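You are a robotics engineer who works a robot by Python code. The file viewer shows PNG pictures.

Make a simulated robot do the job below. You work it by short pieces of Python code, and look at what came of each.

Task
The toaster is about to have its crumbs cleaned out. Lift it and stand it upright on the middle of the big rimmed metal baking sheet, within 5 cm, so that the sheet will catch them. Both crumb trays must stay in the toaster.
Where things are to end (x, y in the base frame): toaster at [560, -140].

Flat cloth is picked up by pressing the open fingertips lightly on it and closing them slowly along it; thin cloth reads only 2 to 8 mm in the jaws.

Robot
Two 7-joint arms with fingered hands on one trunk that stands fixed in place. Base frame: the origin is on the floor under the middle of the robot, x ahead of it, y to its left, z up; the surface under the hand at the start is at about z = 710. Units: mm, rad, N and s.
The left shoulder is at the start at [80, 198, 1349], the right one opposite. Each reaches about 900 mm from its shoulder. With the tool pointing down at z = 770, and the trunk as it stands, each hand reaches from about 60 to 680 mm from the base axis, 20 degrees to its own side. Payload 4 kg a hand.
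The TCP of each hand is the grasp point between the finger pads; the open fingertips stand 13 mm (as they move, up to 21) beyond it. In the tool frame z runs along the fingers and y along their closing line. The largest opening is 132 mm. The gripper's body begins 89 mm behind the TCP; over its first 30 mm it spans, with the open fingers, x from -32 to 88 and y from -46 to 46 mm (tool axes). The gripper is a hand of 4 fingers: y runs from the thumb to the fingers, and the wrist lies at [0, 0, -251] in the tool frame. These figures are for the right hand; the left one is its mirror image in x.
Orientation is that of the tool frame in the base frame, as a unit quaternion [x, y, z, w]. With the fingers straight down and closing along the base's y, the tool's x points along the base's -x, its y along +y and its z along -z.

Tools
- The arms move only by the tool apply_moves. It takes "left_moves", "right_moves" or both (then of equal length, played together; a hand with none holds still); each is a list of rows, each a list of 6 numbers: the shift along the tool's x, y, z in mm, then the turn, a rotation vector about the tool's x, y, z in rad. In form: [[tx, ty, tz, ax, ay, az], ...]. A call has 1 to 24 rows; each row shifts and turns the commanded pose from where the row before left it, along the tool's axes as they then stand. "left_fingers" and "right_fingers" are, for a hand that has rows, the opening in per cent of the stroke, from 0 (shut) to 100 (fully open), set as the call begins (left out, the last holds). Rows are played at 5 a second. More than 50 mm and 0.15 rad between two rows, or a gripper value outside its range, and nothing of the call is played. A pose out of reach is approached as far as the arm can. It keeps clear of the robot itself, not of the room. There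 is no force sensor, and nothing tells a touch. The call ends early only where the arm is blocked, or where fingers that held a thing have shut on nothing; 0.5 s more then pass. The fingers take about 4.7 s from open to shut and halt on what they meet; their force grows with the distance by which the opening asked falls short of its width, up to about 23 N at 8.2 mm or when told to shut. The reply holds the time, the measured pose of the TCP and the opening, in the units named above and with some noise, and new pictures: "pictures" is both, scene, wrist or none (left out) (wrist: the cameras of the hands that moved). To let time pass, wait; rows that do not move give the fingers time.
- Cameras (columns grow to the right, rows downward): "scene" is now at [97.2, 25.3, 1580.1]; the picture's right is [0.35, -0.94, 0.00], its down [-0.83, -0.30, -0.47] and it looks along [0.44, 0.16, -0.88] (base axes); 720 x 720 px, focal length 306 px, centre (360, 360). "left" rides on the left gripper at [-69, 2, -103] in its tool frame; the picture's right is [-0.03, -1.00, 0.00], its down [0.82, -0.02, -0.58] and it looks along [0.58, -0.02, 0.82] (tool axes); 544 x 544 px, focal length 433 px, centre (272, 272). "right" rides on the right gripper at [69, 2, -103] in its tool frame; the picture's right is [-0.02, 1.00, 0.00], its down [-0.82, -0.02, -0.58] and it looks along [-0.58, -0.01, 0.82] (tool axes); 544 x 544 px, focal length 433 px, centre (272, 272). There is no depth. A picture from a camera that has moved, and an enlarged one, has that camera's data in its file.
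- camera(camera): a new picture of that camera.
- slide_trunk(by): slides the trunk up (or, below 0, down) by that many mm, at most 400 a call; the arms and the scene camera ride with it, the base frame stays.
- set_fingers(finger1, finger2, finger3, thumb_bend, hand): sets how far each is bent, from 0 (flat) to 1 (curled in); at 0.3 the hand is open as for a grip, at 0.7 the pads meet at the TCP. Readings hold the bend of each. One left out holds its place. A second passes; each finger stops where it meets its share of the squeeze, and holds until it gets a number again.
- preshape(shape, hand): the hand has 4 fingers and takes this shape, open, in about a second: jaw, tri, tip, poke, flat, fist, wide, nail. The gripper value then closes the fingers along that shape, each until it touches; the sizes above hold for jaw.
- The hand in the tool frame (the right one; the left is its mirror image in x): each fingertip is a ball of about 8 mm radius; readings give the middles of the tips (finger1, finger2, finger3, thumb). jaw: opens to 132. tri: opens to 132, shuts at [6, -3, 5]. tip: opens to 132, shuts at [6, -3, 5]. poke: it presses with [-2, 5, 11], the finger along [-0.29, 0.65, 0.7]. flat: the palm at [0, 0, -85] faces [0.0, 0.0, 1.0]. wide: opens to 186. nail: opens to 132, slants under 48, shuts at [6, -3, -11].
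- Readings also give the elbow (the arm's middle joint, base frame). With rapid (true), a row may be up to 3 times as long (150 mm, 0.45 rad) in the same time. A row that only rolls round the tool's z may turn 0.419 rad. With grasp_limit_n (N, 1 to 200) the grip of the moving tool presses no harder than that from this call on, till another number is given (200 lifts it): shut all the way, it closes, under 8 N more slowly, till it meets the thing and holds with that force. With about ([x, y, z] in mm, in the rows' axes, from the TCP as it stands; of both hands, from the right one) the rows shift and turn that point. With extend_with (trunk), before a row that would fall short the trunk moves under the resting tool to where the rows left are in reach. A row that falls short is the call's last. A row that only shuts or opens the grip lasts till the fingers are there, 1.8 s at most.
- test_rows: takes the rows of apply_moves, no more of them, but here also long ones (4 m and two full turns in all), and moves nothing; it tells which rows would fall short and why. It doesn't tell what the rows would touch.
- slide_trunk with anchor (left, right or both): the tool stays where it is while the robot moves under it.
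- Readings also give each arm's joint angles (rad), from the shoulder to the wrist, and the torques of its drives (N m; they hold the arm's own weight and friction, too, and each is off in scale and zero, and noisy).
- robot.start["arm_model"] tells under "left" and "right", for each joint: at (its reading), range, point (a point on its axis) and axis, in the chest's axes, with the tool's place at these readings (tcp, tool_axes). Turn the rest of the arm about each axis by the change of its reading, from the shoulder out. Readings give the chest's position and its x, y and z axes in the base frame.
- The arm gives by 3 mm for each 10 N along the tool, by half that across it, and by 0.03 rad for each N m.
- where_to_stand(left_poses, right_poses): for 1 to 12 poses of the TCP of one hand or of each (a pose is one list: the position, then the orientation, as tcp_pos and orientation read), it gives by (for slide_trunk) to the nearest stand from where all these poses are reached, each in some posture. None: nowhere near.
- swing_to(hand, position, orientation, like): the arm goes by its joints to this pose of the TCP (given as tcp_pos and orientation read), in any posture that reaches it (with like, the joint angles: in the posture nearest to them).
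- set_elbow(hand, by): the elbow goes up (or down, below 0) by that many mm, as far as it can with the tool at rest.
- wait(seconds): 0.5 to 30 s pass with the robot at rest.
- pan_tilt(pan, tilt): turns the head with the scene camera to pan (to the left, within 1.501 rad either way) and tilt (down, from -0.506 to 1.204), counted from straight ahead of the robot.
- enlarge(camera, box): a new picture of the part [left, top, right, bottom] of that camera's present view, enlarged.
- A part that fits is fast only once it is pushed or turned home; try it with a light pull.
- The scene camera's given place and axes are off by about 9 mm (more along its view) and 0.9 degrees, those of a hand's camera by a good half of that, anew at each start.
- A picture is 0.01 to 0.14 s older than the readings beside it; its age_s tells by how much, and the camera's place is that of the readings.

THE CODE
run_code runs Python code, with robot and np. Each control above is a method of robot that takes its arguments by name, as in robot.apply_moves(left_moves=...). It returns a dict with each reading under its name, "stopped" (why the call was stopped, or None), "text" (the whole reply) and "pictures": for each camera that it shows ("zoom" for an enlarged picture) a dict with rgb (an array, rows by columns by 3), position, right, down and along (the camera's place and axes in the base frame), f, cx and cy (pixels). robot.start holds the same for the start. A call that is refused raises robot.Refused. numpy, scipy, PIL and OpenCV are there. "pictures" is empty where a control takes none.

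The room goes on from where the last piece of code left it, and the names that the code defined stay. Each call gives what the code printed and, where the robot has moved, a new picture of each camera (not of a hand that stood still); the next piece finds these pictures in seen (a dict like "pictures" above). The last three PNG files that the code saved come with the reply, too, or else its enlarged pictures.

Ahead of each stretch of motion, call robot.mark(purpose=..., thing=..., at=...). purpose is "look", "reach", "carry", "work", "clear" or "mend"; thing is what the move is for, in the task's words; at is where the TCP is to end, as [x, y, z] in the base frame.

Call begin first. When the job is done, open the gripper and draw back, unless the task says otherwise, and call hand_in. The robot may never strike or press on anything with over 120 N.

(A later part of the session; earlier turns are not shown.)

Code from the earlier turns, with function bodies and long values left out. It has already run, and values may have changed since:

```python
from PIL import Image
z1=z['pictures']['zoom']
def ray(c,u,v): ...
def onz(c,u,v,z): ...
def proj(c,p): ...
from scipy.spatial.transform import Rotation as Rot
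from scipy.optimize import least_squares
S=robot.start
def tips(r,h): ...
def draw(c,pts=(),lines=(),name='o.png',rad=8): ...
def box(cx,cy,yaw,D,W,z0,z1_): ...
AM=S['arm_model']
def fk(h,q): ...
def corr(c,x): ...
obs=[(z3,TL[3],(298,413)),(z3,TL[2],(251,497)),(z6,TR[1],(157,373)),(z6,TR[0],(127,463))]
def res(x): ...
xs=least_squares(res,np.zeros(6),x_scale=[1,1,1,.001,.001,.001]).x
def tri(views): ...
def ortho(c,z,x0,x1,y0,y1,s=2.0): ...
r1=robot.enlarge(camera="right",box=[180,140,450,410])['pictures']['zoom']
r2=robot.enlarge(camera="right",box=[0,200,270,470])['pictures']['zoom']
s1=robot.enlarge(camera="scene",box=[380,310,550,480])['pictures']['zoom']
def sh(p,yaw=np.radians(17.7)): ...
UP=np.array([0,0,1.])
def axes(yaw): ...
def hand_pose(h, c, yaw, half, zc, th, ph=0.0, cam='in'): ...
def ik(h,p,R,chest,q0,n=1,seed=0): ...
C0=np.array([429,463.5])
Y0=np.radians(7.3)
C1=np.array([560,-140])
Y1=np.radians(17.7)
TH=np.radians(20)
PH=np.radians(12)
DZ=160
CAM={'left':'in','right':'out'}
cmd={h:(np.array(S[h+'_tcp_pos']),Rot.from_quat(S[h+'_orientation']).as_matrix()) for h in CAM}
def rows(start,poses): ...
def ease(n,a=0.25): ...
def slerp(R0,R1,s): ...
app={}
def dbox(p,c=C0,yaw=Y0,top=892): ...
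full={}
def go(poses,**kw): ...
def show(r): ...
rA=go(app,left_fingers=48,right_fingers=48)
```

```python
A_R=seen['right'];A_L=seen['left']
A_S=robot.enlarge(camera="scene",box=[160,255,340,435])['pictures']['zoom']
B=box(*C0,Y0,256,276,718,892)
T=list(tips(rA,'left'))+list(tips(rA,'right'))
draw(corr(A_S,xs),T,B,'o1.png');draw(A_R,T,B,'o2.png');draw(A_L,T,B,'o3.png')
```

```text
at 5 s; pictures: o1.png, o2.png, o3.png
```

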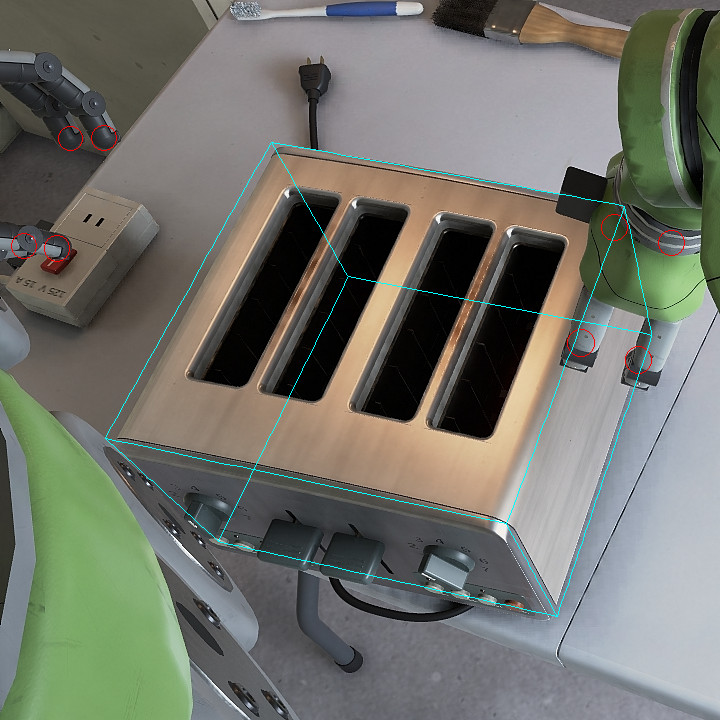

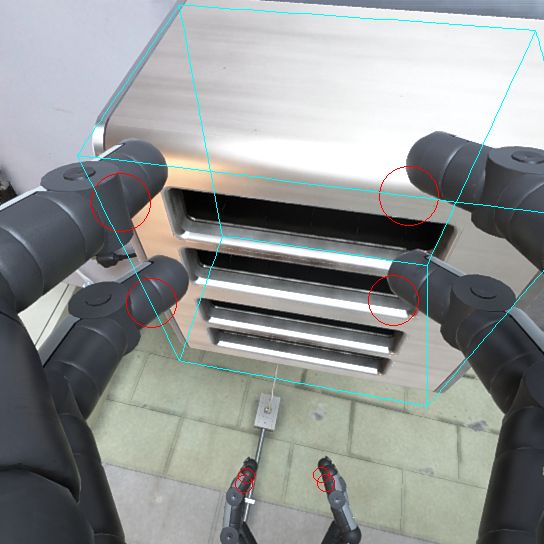

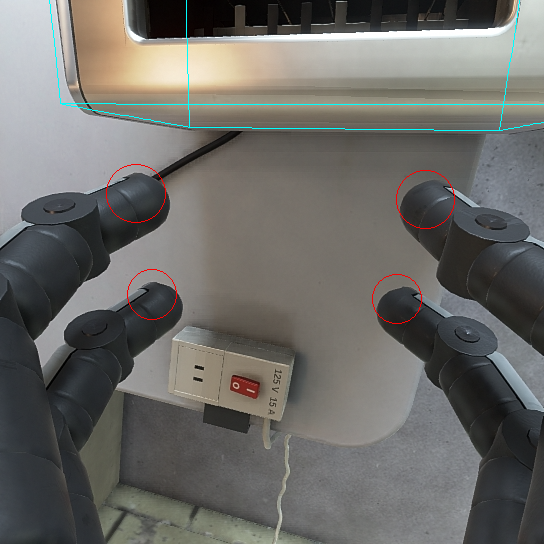

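```python
TLa=tips(rA,'left');TRa=tips(rA,'right')
def near(c,P,uv): return P[np.argmin([np.linalg.norm(proj(c,p)-uv) for p in P])]
R0c=S['pictures']['right']
tipobs=[(0,c,p,uv,3) for c,p,uv in obs]
tipobs+=[(1,A_R,near(A_R,TRa,uv),uv,3) for uv in [(137,169),(163,281),(437,162),(413,275)]]
tipobs+=[(1,A_R,near(A_R,TLa,uv),uv,2) for uv in [(249,466),(326,465)]]
tipobs+=[(2,A_L,near(A_L,TLa,uv),uv,3) for uv in [(141,202),(158,306),(429,209),(401,311)]]
tipobs+=[(0,A_S,near(corr(A_S,xs),TLa,uv),uv,2) for uv in [(105,139),(69,139)]]
slot=[(0,A_S,1,-1,(572,235)),(0,A_S,0,-1,(490,443)),(0,A_S,1,1,(285,184)),(0,A_S,0,1,(183,378)),
      (1,A_R,0,-1,(161,185)),(1,A_R,1,-1,(459,224)),(1,A_R,0,1,(213,347)),(1,A_R,1,1,(383,376)),
      (2,A_L,1,1,(127,45)),(2,A_L,0,1,(514,36))]
rim=[(0,s1,0,1,uv) for uv in [(110,150),(555,164)]]+[(0,s1,0,-1,uv) for uv in [(520,504),(635,508)]]+[(0,s1,1,1,uv) for uv in [(81,180),(84,380)]]+[(0,s1,1,-1,uv) for uv in [(591,190),(659,480)]]
rim+=[(1,r1,0,-1,(280,47)),(1,r1,0,-1,(0,140)),(1,r2,0,-1,(40,124)),(1,r1,0,1,(420,492)),(1,r1,0,1,(190,543)),(1,r2,0,1,(230,492)),(1,r1,1,1,(355,85)),(1,r1,1,1,(448,455))]
def resBA(x):
    X=x[:18].reshape(3,6);cx,cy,yaw,zt,a,b=x[18:24];sx,sy,syaw,sz,sa,sb=x[24:30];f,n=axes(yaw);r=[]
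    for k,c,p,uv,s in tipobs: r+=list((proj(corr(c,X[k]),p)-uv)/s)
    for k,c,i,j,uv in slot: r+=list((proj(corr(c,X[k]),np.array([cx,cy,zt])+f*a*(2*i-1)+n*b*j)-uv)/2.5)
    ax=axes(syaw)
    for k,c,i,j,uv in rim: r.append(((onz(corr(c,X[k]),*uv,sz)-[sx,sy,0])@ax[i]-j*(sa,sb)[i])/1.2)
    r+=list(X[0,:3]/[5,5,9])+list(X[0,3:]/.009)
    for k in (1,2): r+=list(X[k,:3]/[3,3,5])+list(X[k,3:]/.006)
    return np.array(r)
x0=np.concatenate([xs,np.zeros(12),[438,464,Y0,892,84,108,560,-140,Y1,733,133,193]])
sol=least_squares(resBA,x0,x_scale=([1]*3+[.002]*3)*3+[1,1,.005,1,1,1]*2)
XC=sol.x[:18].reshape(3,6);print(XC[:,:3],np.degrees(XC[:,3:]));print(sol.x[18:24],np.degrees(sol.x[20]),sol.x[24:],np.degrees(sol.x[26]));print(sol.fun)
zt=sol.x[21];yw=sol.x[20];cc=np.array([*sol.x[18:20],0]);f,n=axes(yw)
loc=lambda p:np.array([(p-cc)@f,(p-cc)@n,p[2]])
cS,cR,cL=corr(A_S,XC[0]),corr(A_R,XC[1]),corr(A_L,XC[2])
print('back top',[loc(onz(cS,u,v,zt)) for u,v in [(285,148),(550,193)]],loc(onz(cL,58,20,zt)))
print('front top',[loc(onz(cS,u,v,zt-2)) for u,v in [(125,447),(485,526)]])
print('front bottom right corner',[(loc(p),e) for p,e in [tri([(cS,556,612),(cR,178,-2)])]])
for zb in (712,718,724,730): print(zb,'bottom edge',[loc(onz(c,u,v,zb)) for c,u,v in [(cR,262,0),(cR,540,19),(corr(z1,XC[0]),516,585),(corr(z1,XC[0]),607,312)]])
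```

```text
[[  5.7  -17.15 -10.41]
 [ -6.26  16.22 -30.06]
 [ -0.94  -8.31  16.6 ]] [[-0.75 -0.98  0.44]
 [ 0.95  0.19 -0.62]
 [-1.95 -0.07  0.02]]
[431.64 473.24   0.15 890.44  35.68 107.51] 8.76366376092194 [ 536.92 -126.95    0.32  754.47  130.83  186.17] 18.275440370585315
[  1.89  -0.05   2.26  -0.35   1.09   1.12   2.13  -0.65  10.9    2.23
   8.16  -6.15 -12.85   3.64  -8.74  -4.33   0.54  -4.54  -2.48  -4.02
  -7.84  -0.26  -5.98   1.97   8.91  -0.24   5.32   1.97   0.08  -0.97
   1.34  -0.68 -14.44  21.78   5.74 -26.16 -15.15  23.1    8.98 -20.92
  79.27  16.21 -83.32  -4.83  48.42   7.2  -46.36  -9.12  42.67  -2.42
 -40.11  -2.4    1.13  -2.25   2.51   2.16  -0.09   1.31   0.14  -0.14
  -1.83  -1.34  -1.5    0.67   0.76  -0.32  -0.65  -0.56   1.14  -3.43
  -1.16  -1.46  -1.91   0.86  -2.09   5.41  -6.01   2.75   0.56  -1.81
  -0.31  -2.77   3.32  -5.67  -0.19   0.04]
back top [array([120.84, 113.86, 890.44]), array([117.63, -92.92, 890.44])] [115.65  96.55 890.44]
front top [array([-131.88,  122.03,  888.44]), array([-139.64, -127.73,  888.44])]
front bottom right corner [(array([-356.39, -495.01, 1696.66]), [array([-1272.96,   564.01]), array([-54.43, -67.81])])]
712 bottom edge [array([  64.74, -163.13,  712.  ]), array([-145.39, -159.2 ,  712.  ]), array([-131.87, -137.39,  712.  ]), array([ 116.21, -143.31,  712.  ])]
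718 bottom edge [array([  63.24, -165.59,  718.  ]), array([-143.49, -161.73,  718.  ]), array([-133.6 , -139.13,  718.  ]), array([ 112.79, -145.02,  718.  ])]
724 bottom edge [array([  61.74, -168.06,  724.  ]), array([-141.59, -164.26,  724.  ]), array([-135.33, -140.88,  724.  ]), array([ 109.38, -146.73,  724.  ])]
730 bottom edge [array([  60.23, -170.53,  730.  ]), array([-139.69, -166.79,  730.  ]), array([-137.07, -142.63,  730.  ]), array([ 105.97, -148.44,  730.  ])]
at 5 s; pictures: none, as the robot has not moved
```

```python
slot=[(k,c,(1-i) if k==1 else i,j,uv) for k,c,i,j,uv in slot]
sol=least_squares(resBA,x0,x_scale=([1]*3+[.002]*3)*3+[1,1,.005,1,1,1]*2)
XC=sol.x[:18].reshape(3,6);print(XC[:,:3],np.degrees(XC[:,3:]));print(sol.x[18:24],np.degrees(sol.x[20]),sol.x[24:],np.degrees(sol.x[26]));print(sol.fun)
zt=sol.x[21];yw=sol.x[20];cc=np.array([*sol.x[18:20],0]);f,n=axes(yw)
cS,cR,cL=corr(A_S,XC[0]),corr(A_R,XC[1]),corr(A_L,XC[2])
print('back top',[loc(onz(cS,u,v,zt)) for u,v in [(285,148),(550,193)]],loc(onz(cL,58,20,zt)))
print('front top',[loc(onz(cS,u,v,zt-2)) for u,v in [(125,447),(485,526)]])
for zb in (712,718,724,730): print(zb,'bottom edge',[loc(onz(c,u,v,zb)) for c,u,v in [(cR,262,0),(cR,540,19),(corr(z1,XC[0]),516,585),(corr(z1,XC[0]),607,312)]], 'left',loc(onz(cL,350,132,zb)))
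print('strip corner',tri([(cS,160,228),(cL,186,326)]),tri([(cS,84,327),(cL,296,346)]))
print('plug',tri([(cS,314,75),(cR,105,258)]))
```

```text
[[ -0.71  -5.4  -13.78]
 [ -5.64   7.05   3.55]
 [ -1.1   -2.83   0.61]] [[ 0.23 -0.36  0.25]
 [-0.45  0.2  -0.03]
 [ 0.06 -0.17 -0.25]]
[437.01 464.93   0.13 892.3   83.9  109.03] 7.596506404796272 [ 559.35 -135.5     0.31  728.65  134.67  194.47] 17.797957591539447
[-0.26  0.   -0.14 -0.41 -0.49  1.05  0.67 -0.97 -0.48  0.35  0.55 -0.96
 -1.32  0.46  0.19  0.05  0.54  0.26 -0.24  0.42 -0.    0.52 -0.64 -0.92
  1.01  0.67  0.36 -0.65 -0.48 -0.59  0.57 -0.23 -0.8   0.77  0.59 -0.64
  0.09  0.62 -0.39  0.51 -0.82  0.34  1.13  0.34 -0.25 -0.34  0.44  0.29
 -0.1   0.38 -0.97 -0.45 -0.07 -0.06 -0.02  0.21 -0.24  0.64 -0.19  0.19
 -0.44  0.14  0.1  -0.03  0.39 -0.23 -0.38 -0.02 -0.14 -1.08 -1.53  0.45
 -0.69  0.48 -1.88  2.35  0.71 -1.32  0.59 -0.1  -0.37 -0.94  0.12  0.17
 -0.49 -0.74]
back top [array([116.94, 123.78, 892.3 ]), array([118.59, -82.8 , 892.3 ])] [119.04  96.85 892.3 ]
front top [array([-138.12,  123.78,  890.3 ]), array([-140.7 , -124.24,  890.3 ])]
712 bottom edge [array([  61.  , -131.36,  712.  ]), array([-136.61, -130.89,  712.  ]), array([-128.66, -134.28,  712.  ]), array([ 122.39, -134.29,  712.  ])] left [-17.13 136.58 712.  ]
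718 bottom edge [array([  59.58, -134.04,  718.  ]), array([-134.58, -133.57,  718.  ]), array([-130.48, -136.02,  718.  ]), array([ 118.86, -136.03,  718.  ])] left [-17.31 136.91 718.  ]
724 bottom edge [array([  58.16, -136.71,  724.  ]), array([-132.56, -136.25,  724.  ]), array([-132.3 , -137.76,  724.  ]), array([ 115.33, -137.77,  724.  ])] left [-17.5  137.25 724.  ]
730 bottom edge [array([  56.74, -139.38,  730.  ]), array([-130.54, -138.93,  730.  ]), array([-134.12, -139.5 ,  730.  ]), array([ 111.8 , -139.52,  730.  ])] left [-17.68 137.59 730.  ]
strip corner (array([527.91, 805.36, 713.79]), [array([-0.59,  0.68]), array([-0.74, -0.33])]) (array([412.48, 794.58, 726.05]), [array([ 0.92, -0.27]), array([0.49, 0.58])])
plug (array([735.53, 770.34, 713.63]), [array([-0.37,  1.21]), array([-0.82,  0.2 ])])
at 5 s; pictures: none, as the robot has not moved
```

```python
C0=np.array([427.6,463.7]);Y0=np.radians(7.5);HW=137.
robot.mark(purpose="reach",thing="toaster",at=[float(v) for v in hand_pose('right',C0,Y0,HW,815,TH,PH,'out')[0]])
rB=robot.slide_trunk(by=-DZ)
for h in CAM: cmd[h]=(cmd[h][0]-[0,0,DZ],cmd[h][1])
show(rB)
def tl(p,c=None,yaw=None):
    c=C0 if c is None else c;f,n=axes(Y0 if yaw is None else yaw);d=np.atleast_2d(p)-[c[0],c[1],0];return np.c_[d@f,d@n,d[:,2]]
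for h in CAM: print(h,tl(tips(rB,h)))
```

```text
stopped None clock 7.4 chest [2.6, 2.6, 1190.0]
left [403.9 652.4 821.5] err [0.21 1.23 0.57] rot err deg [-0.21  0.29 -0.12] open 62.6
  tips [[-17.5, 39.0, 5.5], [17.9, 39.5, 6.0], [17.8, -39.5, 5.9], [-17.6, -40.5, 5.5]]
  q [1.112, 0.75, 0.527, 0.421, 2.621, 2.381, 1.304] tau [0.58, 25.2, 16.41, 5.44, 0.73, 0.28, 0.14] elbow [207.3, 453.8, 1052.9]
right [454.4 274.4 821.3] err [ 2.59 -1.11  0.37] rot err deg [-0.09  0.14 -0.05] open 63.1
  tips [[17.8, 38.6, 5.8], [-18.1, 39.2, 4.8], [-17.9, -38.6, 5.5], [18.2, -40.1, 4.8]]
  q [-0.846, 0.257, 0.808, 0.874, 2.669, 1.885, 0.103] tau [-0.05, 15.68, 11.97, 6.19, 0.21, -0.35, -0.02] elbow [215.8, -42.3, 976.4]
left [[ 39.06 171.67 830.26]
 [ 42.28 204.71 817.94]
 [-35.11 205.03 802.06]
 [-38.8  171.96 814.18]]
right [[ -33.61 -205.79  802.1 ]
 [ -36.77 -172.37  814.87]
 [  39.52 -172.63  830.13]
 [  43.24 -206.82  819.04]]
at 7 s; pictures: scene, right, left
```

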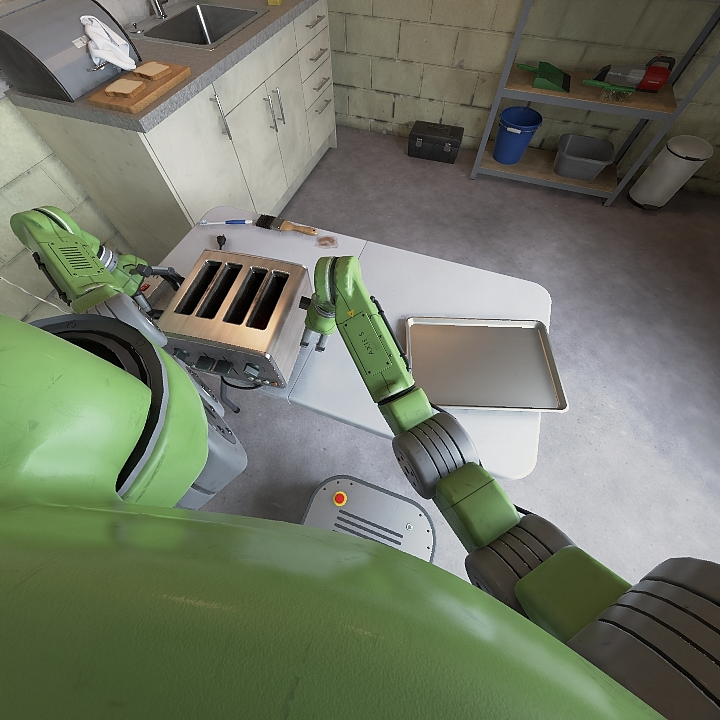

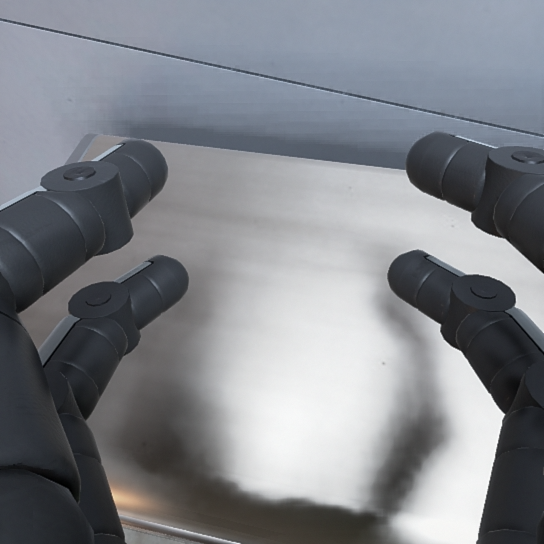

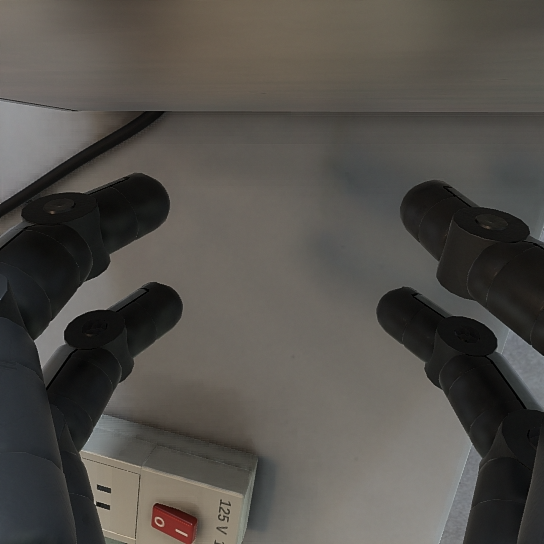

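```python
B_R=seen['right'];B_L=seen['left']
B_S=robot.enlarge(camera="scene",box=[140,225,340,425])['pictures']['zoom']
B_S2=robot.enlarge(camera="scene",box=[385,270,585,470])['pictures']['zoom']
f0,n0=axes(Y0);SG={'left':1,'right':-1}
def jac(h,q):
    t,R,P,A=fk(h,q);return np.array([np.concatenate([np.cross(A[i],t-P[i]),A[i]*1000]) for i in range(7)])/1000
def force(r,r0,h):
    J=jac(h,r[h+'_joint angles']);d=np.array(r[h+'_joint torques'])-r0[h+'_joint torques']
    return np.linalg.lstsq(J[:,:3],d,rcond=None)[0]
base={h:cmd[h] for h in CAM}
sq={h:[(base[h][0]-SG[h]*n0*d-f0*(1.0 if h=='right' else 0),base[h][1]) for d in (5,13,20,25,29,32,35)] for h in CAM}
robot.mark(purpose="reach",thing="toaster",at=[float(v) for v in sq['right'][-1][0]])
rC=go(sq);show(rC)
for h in CAM: print(h,tl(tips(rC,h)),'F',force(rC,rB,h))
```

```text
stopped None clock 9.2 chest [3.0, 2.2, 1190.1]
left [406.4 625.  823.8] err [-1.86  8.53  2.87] rot err deg [1.02 0.5  1.31] open 62.4
  tips [[-18.2, 40.1, 4.8], [17.9, 39.5, 6.0], [17.8, -39.5, 5.9], [-16.9, -38.7, 5.5]]
  q [1.086, 0.548, 0.714, 0.52, 2.555, 2.471, 1.309] tau [-7.63, 15.62, 12.84, 2.75, 5.83, 4.97, -0.58] elbow [201.6, 427.1, 1028.6]
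right [452.  298.6 821. ] err [  5.75 -11.48   0.07] rot err deg [-0.73  0.11 -0.19] open 63.1
  tips [[17.8, 38.6, 5.8], [-18.7, 41.6, 4.7], [-17.7, -38.9, 5.3], [18.2, -40.1, 4.8]]
  q [-0.887, 0.351, 0.747, 0.81, 2.663, 1.85, 0.154] tau [-12.62, 23.54, 15.66, 9.67, 5.55, -1.55, 0.16] elbow [221.8, -25.6, 987.3]
left [[ 39.32 144.52 833.22]
 [ 40.8  178.31 820.53]
 [-36.59 177.05 804.72]
 [-37.64 144.33 816.25]] F [ -0.24 -27.38   2.05]
right [[ -32.89 -181.61  802.  ]
 [ -38.35 -147.5   814.2 ]
 [  40.63 -148.58  829.77]
 [  43.98 -182.64  818.88]] F [-1.81 31.99 -1.62]
at 9 s; pictures: scene, right, left, 021_zoom.png, 022_zoom.png
```

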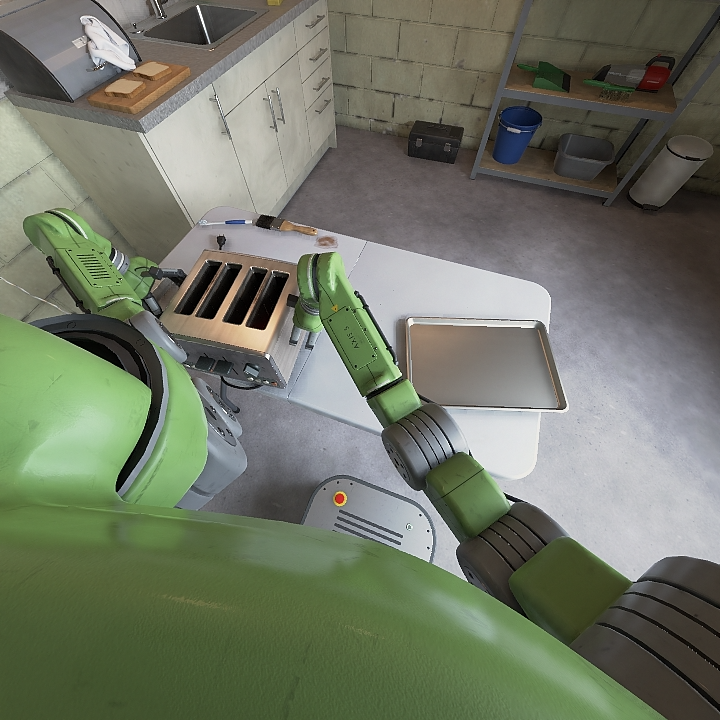

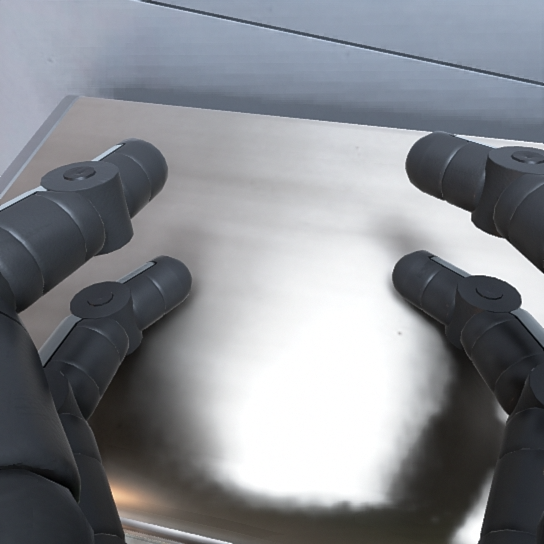

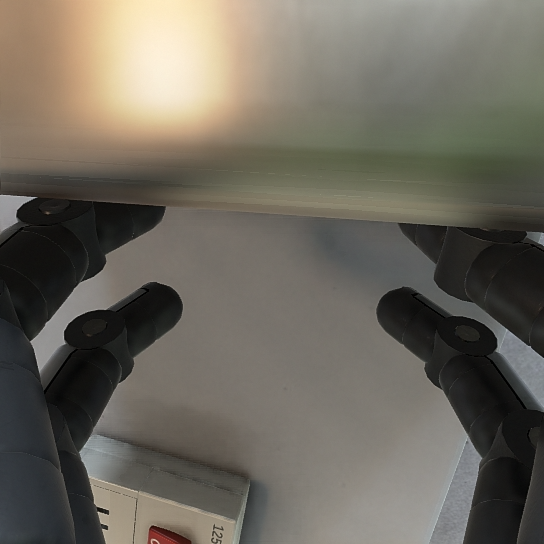

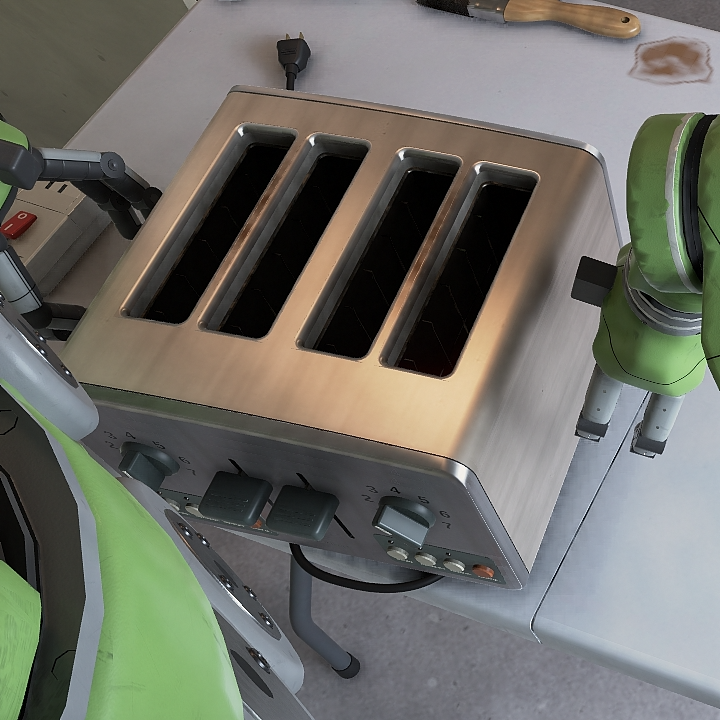

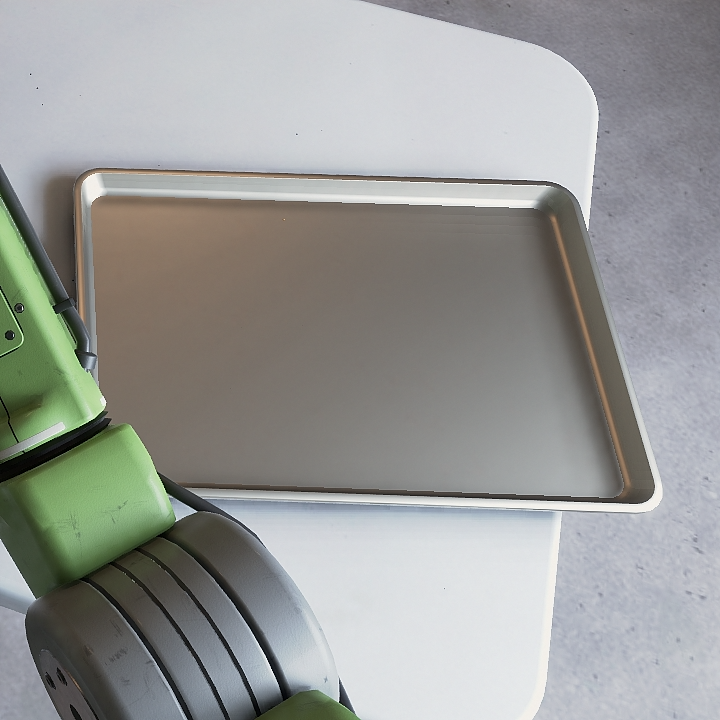

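```python
C_R=seen['right'];C_L=seen['left']
base={h:cmd[h] for h in CAM}
lf={h:[(base[h][0]-SG[h]*n0*d+UP*z,base[h][1]) for d,z in [(2,0),(3.5,0),(3.5,3),(3.5,9),(3.5,17),(3.5,25),(3.5,30)]] for h in CAM}
robot.mark(purpose="carry",thing="toaster",at=[float(v) for v in hand_pose('right',C1,Y1,HW,815,TH,PH,'out')[0]])
rD=go(lf);show(rD)
for h in CAM: print(h,tl(tips(rD,h)),'F',force(rD,rB,h))
D_S=robot.enlarge(camera="scene",box=[140,225,340,425])['pictures']['zoom']
```

```text
stopped None clock 11.1 chest [3.0, 6.4, 1191.7]
left [403.1 626.8 849.4] err [-5.61 13.8  -1.53] rot err deg [1.76 0.76 0.61] open 64.7
  tips [[-17.7, 37.8, 5.2], [17.9, 39.5, 6.0], [17.8, -39.5, 5.9], [-19.8, -42.1, 5.1]]
  q [1.084, 0.529, 0.808, 0.499, 2.48, 2.56, 1.246] tau [-10.63, 16.86, 14.75, 2.57, 8.5, 7.43, -0.13] elbow [200.4, 420.9, 1046.6]
right [451.5 300.9 836. ] err [  5.71 -12.65 -14.93] rot err deg [-2.5   0.37 -0.14] open 64.0
  tips [[17.8, 38.6, 5.8], [-18.3, 40.0, 5.5], [-17.9, -40.7, 6.9], [18.2, -40.1, 4.8]]
  q [-0.892, 0.379, 0.764, 0.789, 2.615, 1.915, 0.127] tau [-15.34, 35.27, 24.99, 16.28, 7.58, -2.37, 0.24] elbow [223.0, -16.5, 1002.9]
left [[ 33.94 146.48 857.47]
 [ 37.94 180.07 846.22]
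 [-39.5  179.97 830.62]
 [-44.51 144.48 842.3 ]] F [ -2.16 -40.1   10.4 ]
right [[ -33.23 -179.85  817.76]
 [ -36.88 -145.53  828.42]
 [  42.54 -145.27  842.81]
 [  43.78 -180.32  834.  ]] F [-1.94 39.85 13.89]
at 11 s; pictures: scene, right, left, 026_zoom.png
```

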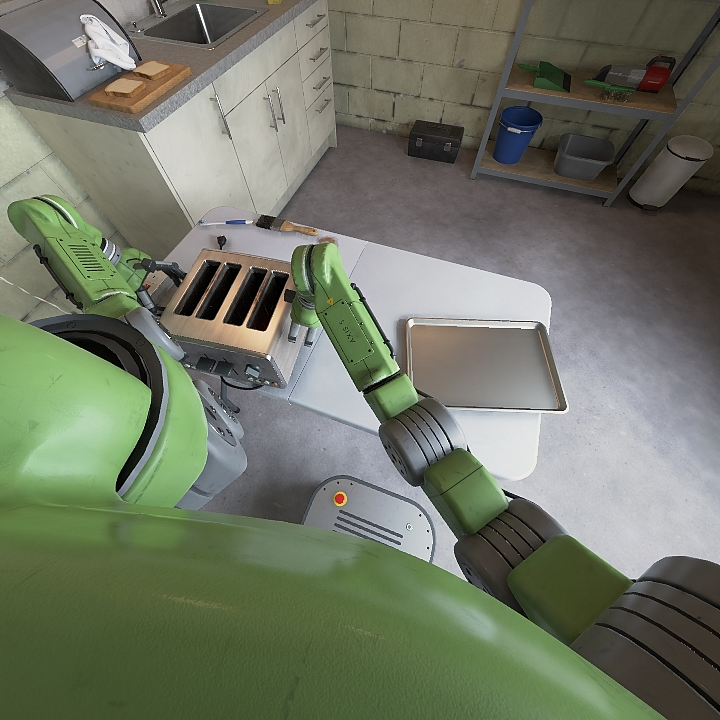

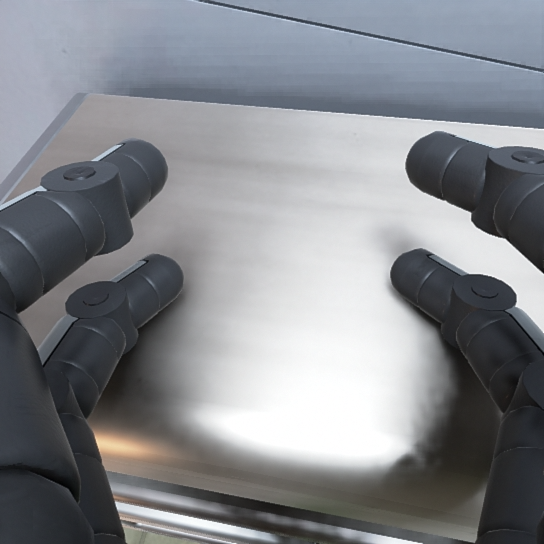

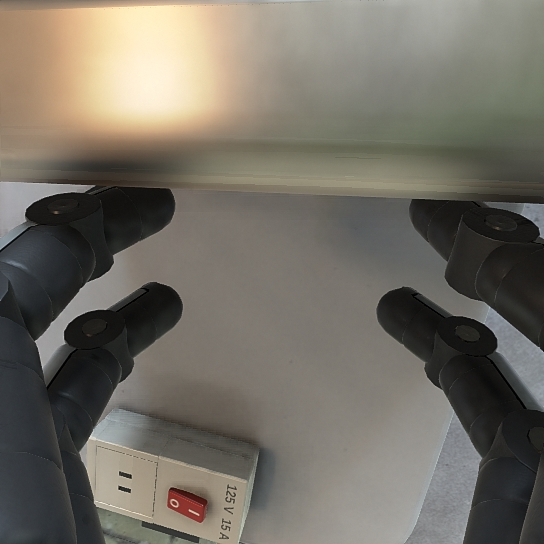

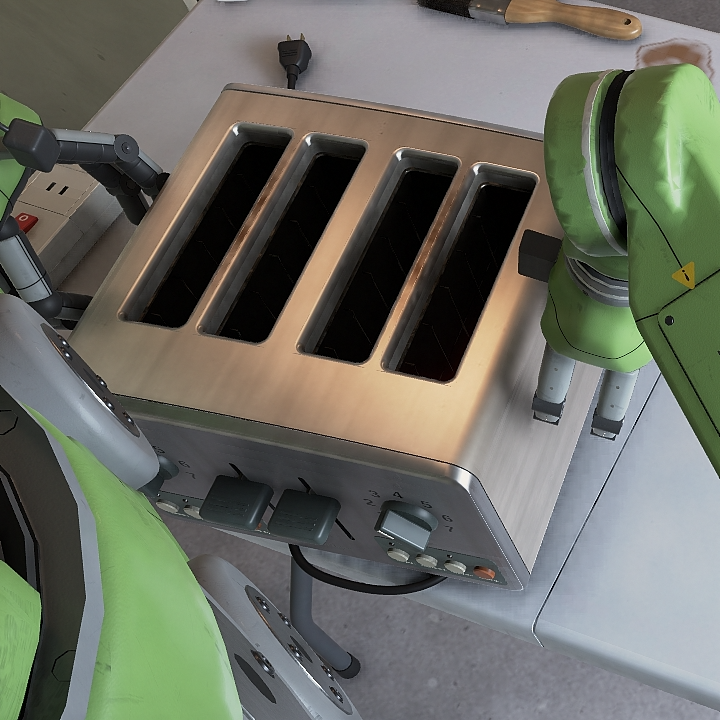

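```python
D_R=seen['right'];D_L=seen['left']
def onplane(c,u,v,p0,n):
    o,d=ray(c,u,v);return o+d*((p0-o)@n)/(d@n)
pr=np.array([*C0,0])-n0*138
for nm,c,pts,seam,spot in [('B',B_R,[(97,135),(400,168)],[(0,20),(544,135)],(383,363)),('C',C_R,[(78,96),(400,129)],[(140,0),(544,84)],(399,333)),('D',D_R,[(85,93),(544,128)],[(200,0),(544,70)],(400,294))]:
    c=corr(c,XC[1])
    print(nm,'bottom',[tl(onplane(c,u,v,pr,n0))[0] for u,v in pts],'seam',[onz(c,u,v,710) for u,v in seam],'spot',tl(onplane(c,*spot,pr,n0)))
for nm,c,pts in [('B',B_S,[(240,120),(543,171),(448,381),(118,317)]),('D',D_S,[(236,119),(543,171),(452,385),(116,321)])]:
    print(nm,tl(np.array([onz(corr(c,XC[0]),u,v,892) for u,v in pts])))
for nm,r in (('C',rC),('D',rD)):
    for h in CAM:
        q=r[h+'_joint angles'];t,R,P,A=fk(h,q)
        T=tips(r,h);i=np.argsort(np.abs(tl(T)[:,1]))[:2];pc=T[i].mean(0)-SG[h]*n0*8-np.array(r['chest position'])
        J=np.array([np.cross(A[k],pc-P[k]) for k in range(7)])/1000
        d=np.array(r[h+'_joint torques'])-(np.array(rB[h+'_joint torques'])+rA[h+'_joint torques'])/2
        F=np.linalg.lstsq(J,d,rcond=None)[0]
        print(nm,h,'F f,n,z',F@f0,F@n0,F[2],'resid',d-J@F,'fk-meas',np.array(r['chest axes']).T@t+r['chest position']-r[h+'_tcp_pos'])
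    print(r['chest axes'])
print(rD['text'])
```

```text
B bottom [array([ 120.97, -138.  ,  729.38]), array([ -37.39, -138.  ,  727.95])] seam [array([612.22, 301.76, 710.  ]), array([348.73, 300.37, 710.  ])] spot [[ -34.87 -138.    830.66]]
C bottom [array([ 121.73, -138.  ,  729.27]), array([ -32.37, -138.  ,  729.68])] seam [array([536.03, 301.41, 710.  ]), array([360.09, 300.7 , 710.  ])] spot [[ -34.88 -138.    830.88]]
D bottom [array([ 120.55, -138.  ,  739.14]), array([ -94.15, -138.  ,  733.52])] seam [array([514.09, 302.06, 710.  ]), array([356.18, 301.48, 710.  ])] spot [[ -33.46 -138.    833.16]]
B [[  95.64  109.87  892.  ]
 [  95.37 -108.49  892.  ]
 [ -75.6  -107.42  892.  ]
 [ -74.91  107.83  892.  ]]
D [[  98.4   115.49  892.  ]
 [  98.26 -106.    892.  ]
 [ -74.99 -108.1   892.  ]
 [ -75.44  110.35  892.  ]]
C left F f,n,z -4.190020191095496 -26.922415389023246 2.0522053952913333 resid [ 0.54 -1.63  0.79  1.55  1.82 -0.71 -0.54] fk-meas [-2.04 -0.39  0.44]
C right F f,n,z 3.059122139590875 33.164235428111525 -2.0373720710173227 resid [ 0.13  0.36 -0.34 -0.06  0.17  0.34  0.12] fk-meas [-1.8  -0.61  0.97]
[[1.0, -0.0002, -0.0022], [0.0002, 1.0, -0.0024], [0.0022, 0.0024, 1.0]]
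D left F f,n,z -5.882035167712057 -37.44094490453292 9.59858780224963 resid [ 0.68 -1.47  0.83  1.08  2.44 -1.03 -0.24] fk-meas [-1.74  0.5   0.52]
D right F f,n,z 4.089508620102729 40.84949901455893 12.849204551553056 resid [ 0.28  0.75 -0.51 -0.42  0.39  0.63  0.13] fk-meas [-1.74 -0.58 -0.01]
[[1.0, 0.0002, -0.0039], [-0.0002, 1.0, -0.005], [0.0039, 0.005, 1.0]]
clock: 11.1
left_tcp_pos: [403.1, 626.8, 849.4]
left_orientation: [0.66, 0.729, -0.029, 0.183]
left_opening: 64.7
left_shape: jaw
left_bend: [0.52, 0.51, 0.51, 0.49]
left_fingertips: [[-17.7, 37.8, 5.2], [17.9, 39.5, 6.0], [17.8, -39.5, 5.9], [-19.8, -42.1, 5.1]]
left_joint angles: [1.084, 0.529, 0.808, 0.499, 2.48, 2.56, 1.246]
left_joint torques: [-10.63, 16.86, 14.75, 2.57, 8.5, 7.43, -0.13]
left_elbow: [200.4, 420.9, 1046.6]
right_tcp_pos: [451.5, 300.9, 836.0]
right_orientation: [0.75, -0.636, -0.05, -0.173]
right_opening: 64.0
right_shape: jaw
right_bend: [0.51, 0.5, 0.5, 0.51]
right_fingertips: [[17.8, 38.6, 5.8], [-18.3, 40.0, 5.5], [-17.9, -40.7, 6.9], [18.2, -40.1, 4.8]]
right_joint angles: [-0.892, 0.379, 0.764, 0.789, 2.615, 1.915, 0.127]
right_joint torques: [-15.34, 35.27, 24.99, 16.28, 7.58, -2.37, 0.24]
right_elbow: [223.0, -16.5, 1002.9]
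left joints allow a turn about the tool's z of: [4.363, -1.92]
right joints allow a turn about the tool's z of: [2.793, -3.142]
trunk travel left (down, up): [-598.0, 242.0]
chest position: [3.0, 6.4, 1191.7]
chest axes: [[1.0, 0.0002, -0.0039], [-0.0002, 1.0, -0.005], [0.0039, 0.005, 1.0]]
head pan, tilt: [0.353, 1.079]
at 11 s; pictures: none, as the robot has not moved
```

```python
Rl=Rot.from_quat(rB['left_orientation']).as_matrix();pl=np.array(rB['left_tcp_pos'])
c=corr(B_L,XC[2]);c2_=dict(c);c2_['position']=c['position']-Rl[:,0]*36
for nm,a,b in [('tip',(141,202),(158,306)),('knuckle disc',(60,208),(95,328)),('disc edge',(98,208),(126,327)),('tip2',(429,209),(401,311)),('disc2',(490,224),(467,334))]:
    p,e=tri([(c,*a),(c2_,*b)]);print(nm,Rl.T@(p-pl),e)
e1=robot.enlarge(camera="right",box=[40,200,240,400])['pictures']['zoom'];Image.fromarray(e1['rgb']).save('o1.png')
e2=robot.enlarge(camera="left",box=[0,130,200,330])['pictures']['zoom'];Image.fromarray((255*(e2['rgb']/255.)**0.6).astype(np.uint8)).save('o2.png')
e3=robot.enlarge(camera="scene",box=[130,245,210,325])['pictures']['zoom'];Image.fromarray((255*(e3['rgb']/255.)**0.7).astype(np.uint8)).save('o3.png')
print('left face',[tl(onz(corr(B_L,XC[2]),u,111,728))[0] for u in (90,540)])
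```

```text
tip [-19.21  36.99   3.04] [array([ 0.14, -0.02]), array([-0.1 , -0.01])]
knuckle disc [-26.43  49.08 -15.45] [array([ 0.65, -0.13]), array([-0.5 ,  0.12])]
disc edge [-26.19  41.05 -14.49] [array([ 0.64, -0.11]), array([-0.5,  0.1])]
tip2 [-19.42 -40.04   3.33] [array([-0.63, -0.13]), array([0.54, 0.12])]
disc2 [-20.75 -54.35  -7.25] [array([9.52, 1.19]), array([-7.79, -1.81])]
left face [array([117.96, 138.17, 728.  ]), array([-92.18, 137.3 , 728.  ])]
at 11 s; pictures: o1.png, o2.png, o3.png
```

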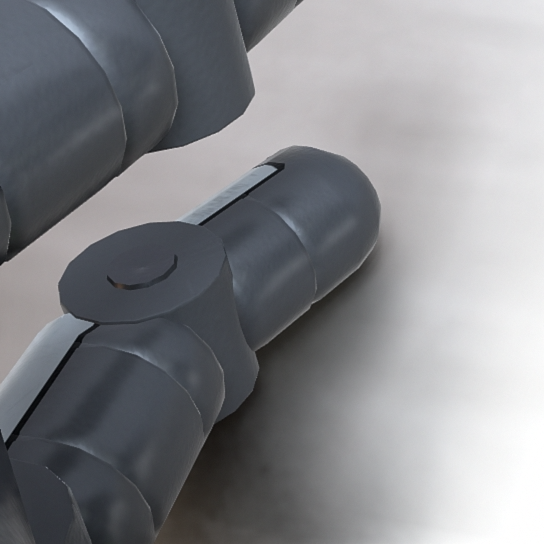

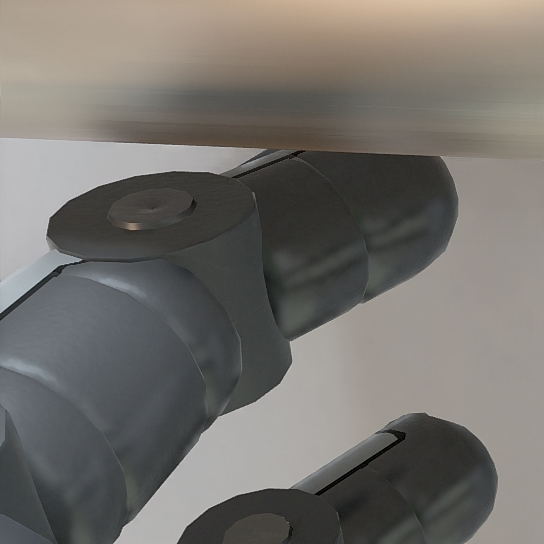

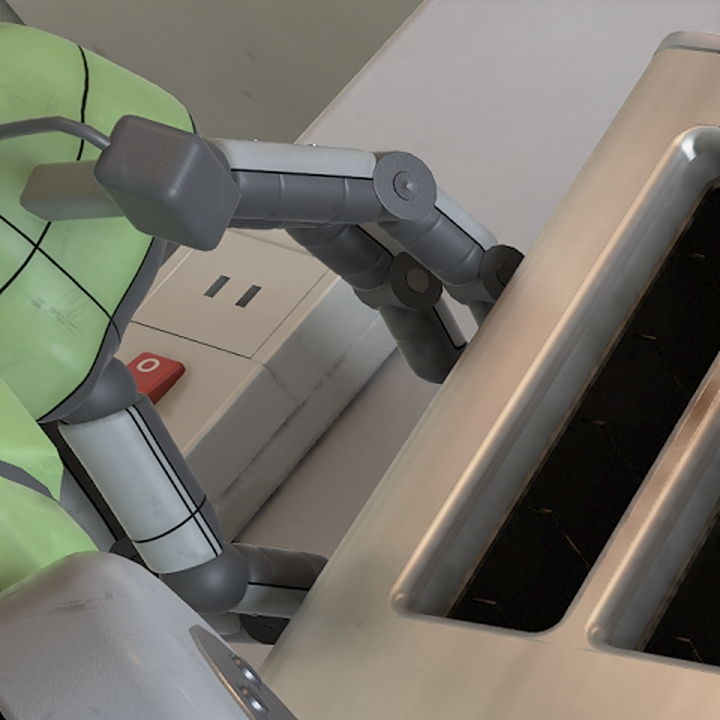

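```python
def forces(r,c=None,yaw=None):
    f,n=axes(Y0 if yaw is None else yaw);out={}
    for h in CAM:
        t,R,P,A=fk(h,r[h+'_joint angles'])
        T=tips(r,h);i=[0,3] if h=='left' else [1,2];pc=T[i].mean(0)-SG[h]*n*8-np.array(r['chest position'])
        J=np.array([np.cross(A[k],pc-P[k]) for k in range(7)])/1000
        d=np.array(r[h+'_joint torques'])-(np.array(rB[h+'_joint torques'])+rA[h+'_joint torques'])/2
        F=np.linalg.lstsq(J,d,rcond=None)[0];out[h]=np.array([F@f,F@n,F[2]])
    return out
base={h:cmd[h] for h in CAM}
sq2={h:[(base[h][0]-SG[h]*n0*d,base[h][1]) for d in (2,4.5,7,9)] for h in CAM}
robot.mark(purpose="mend",thing="toaster",at=[float(v) for v in sq2['right'][-1][0]])
rE=go(sq2);show(rE);print(forces(rE))
for h in CAM: print(h,tl(tips(rE,h)))
```

```text
stopped stopped in row 4 (right hand): the arm was blocked; the commanded pose is now the measured one clock 12.8 chest [0.8, 4.6, 1192.5]
left [397.7 629.6 854.3] err [-12.19  25.53   3.37] rot err deg [3.18 1.24 1.69] open 61.7
  tips [[-17.9, 41.5, 5.5], [17.9, 39.5, 6.0], [17.8, -39.5, 5.9], [-20.7, -36.8, 4.7]]
  q [1.082, 0.511, 0.82, 0.524, 2.463, 2.559, 1.26] tau [-1.85, 20.29, 15.45, 4.49, 2.2, 2.16, 0.55] elbow [200.1, 423.6, 1042.4]
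right [452.8 301.3 839. ] err [  8.18 -21.18 -11.93] rot err deg [-3.2  -0.07 -0.3 ] open 62.5
  tips [[17.8, 39.8, 5.8], [-17.9, 37.7, 4.9], [-17.4, -40.8, 5.9], [18.2, -40.1, 4.8]]
  q [-0.897, 0.401, 0.754, 0.771, 2.599, 1.918, 0.129] tau [-0.58, 17.33, 12.63, 7.16, 0.67, -0.49, -0.01] elbow [223.4, -16.1, 1004.3]
{'left': array([ -6.25, -12.59,   1.81]), 'right': array([1.64, 3.52, 0.6 ])}
left [[ 33.01 150.23 862.21]
 [ 32.65 184.39 851.31]
 [-44.86 183.24 836.09]
 [-44.06 146.69 848.54]]
right [[ -32.99 -179.78  820.5 ]
 [ -33.29 -145.86  831.84]
 [  43.82 -145.82  846.61]
 [  45.1  -180.22  837.46]]
at 13 s; pictures: scene, left
```

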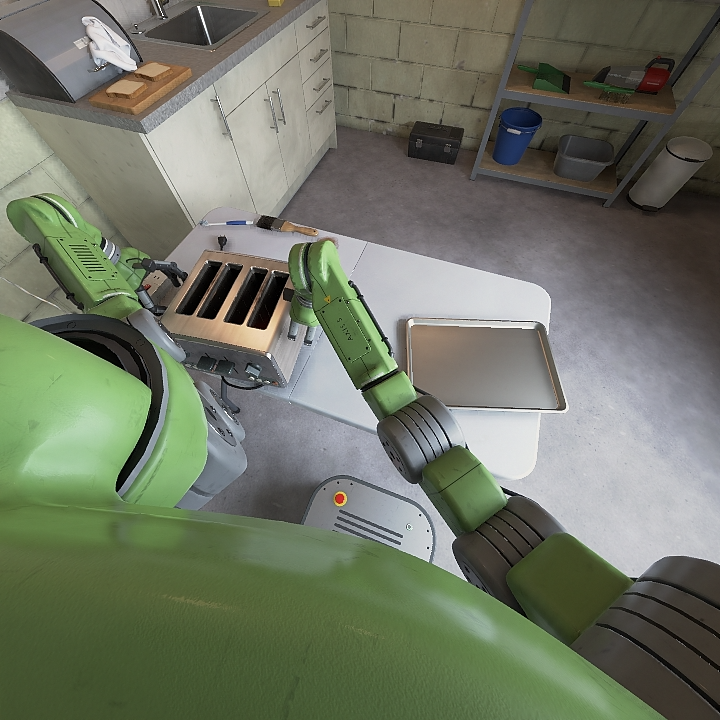

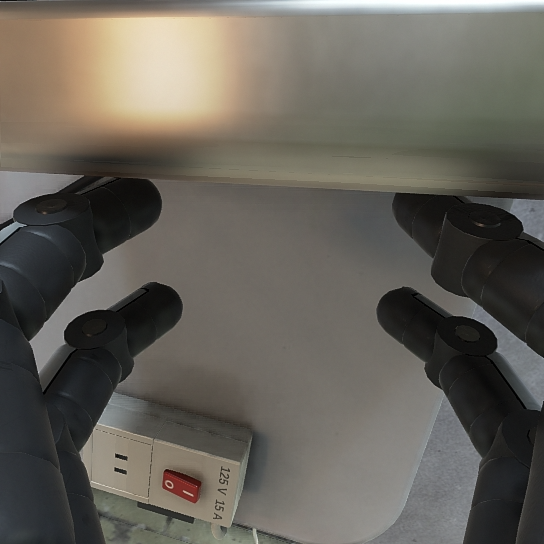

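```python
def sync(r):
    for h in CAM: cmd[h]=(np.array(r[h+'_tcp_pos']),Rot.from_quat(r[h+'_orientation']).as_matrix())
sync(rE)
print(rE['text'])
E_R=robot.camera(camera='right')['pictures']['right'];E_L=seen['left']
Image.fromarray(E_R['rgb']).save('o1.png')
e2=robot.enlarge(camera="right",box=[40,0,240,200])['pictures']['zoom']
Image.fromarray(e2['rgb']).save('o2.png')
E_S=robot.enlarge(camera="scene",box=[205,325,305,425])['pictures']['zoom'];Image.fromarray((255*(E_S['rgb']/255.)**0.7).astype(np.uint8)).save('o3.png')
```

```text
clock: 12.8
left_tcp_pos: [397.7, 629.6, 854.3]
left_orientation: [0.655, 0.736, -0.021, 0.172]
left_opening: 61.7
left_shape: jaw
left_bend: [0.5, 0.51, 0.51, 0.52]
left_fingertips: [[-17.9, 41.5, 5.5], [17.9, 39.5, 6.0], [17.8, -39.5, 5.9], [-20.7, -36.8, 4.7]]
left_joint angles: [1.082, 0.511, 0.82, 0.524, 2.463, 2.559, 1.26]
left_joint torques: [-1.85, 20.29, 15.45, 4.49, 2.2, 2.16, 0.55]
left_elbow: [200.1, 423.6, 1042.4]
right_tcp_pos: [452.8, 301.3, 839.0]
right_orientation: [0.751, -0.637, -0.043, -0.171]
right_opening: 62.5
right_shape: jaw
right_bend: [0.51, 0.53, 0.5, 0.51]
right_fingertips: [[17.8, 39.8, 5.8], [-17.9, 37.7, 4.9], [-17.4, -40.8, 5.9], [18.2, -40.1, 4.8]]
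right_joint angles: [-0.897, 0.401, 0.754, 0.771, 2.599, 1.918, 0.129]
right_joint torques: [-0.58, 17.33, 12.63, 7.16, 0.67, -0.49, -0.01]
right_elbow: [223.4, -16.1, 1004.3]
left joints allow a turn about the tool's z of: [4.363, -1.92]
right joints allow a turn about the tool's z of: [2.793, -3.142]
trunk travel left (down, up): [-602.0, 238.0]
chest position: [0.8, 4.6, 1192.5]
chest axes: [[1.0, 0.0006, -0.0013], [-0.0006, 1.0, -0.004], [0.0013, 0.004, 1.0]]
head pan, tilt: [0.353, 1.079]
stopped in row 4 (right hand): the arm was blocked; the commanded pose is now the measured one
at 13 s; pictures: o1.png, o2.png, o3.png
```

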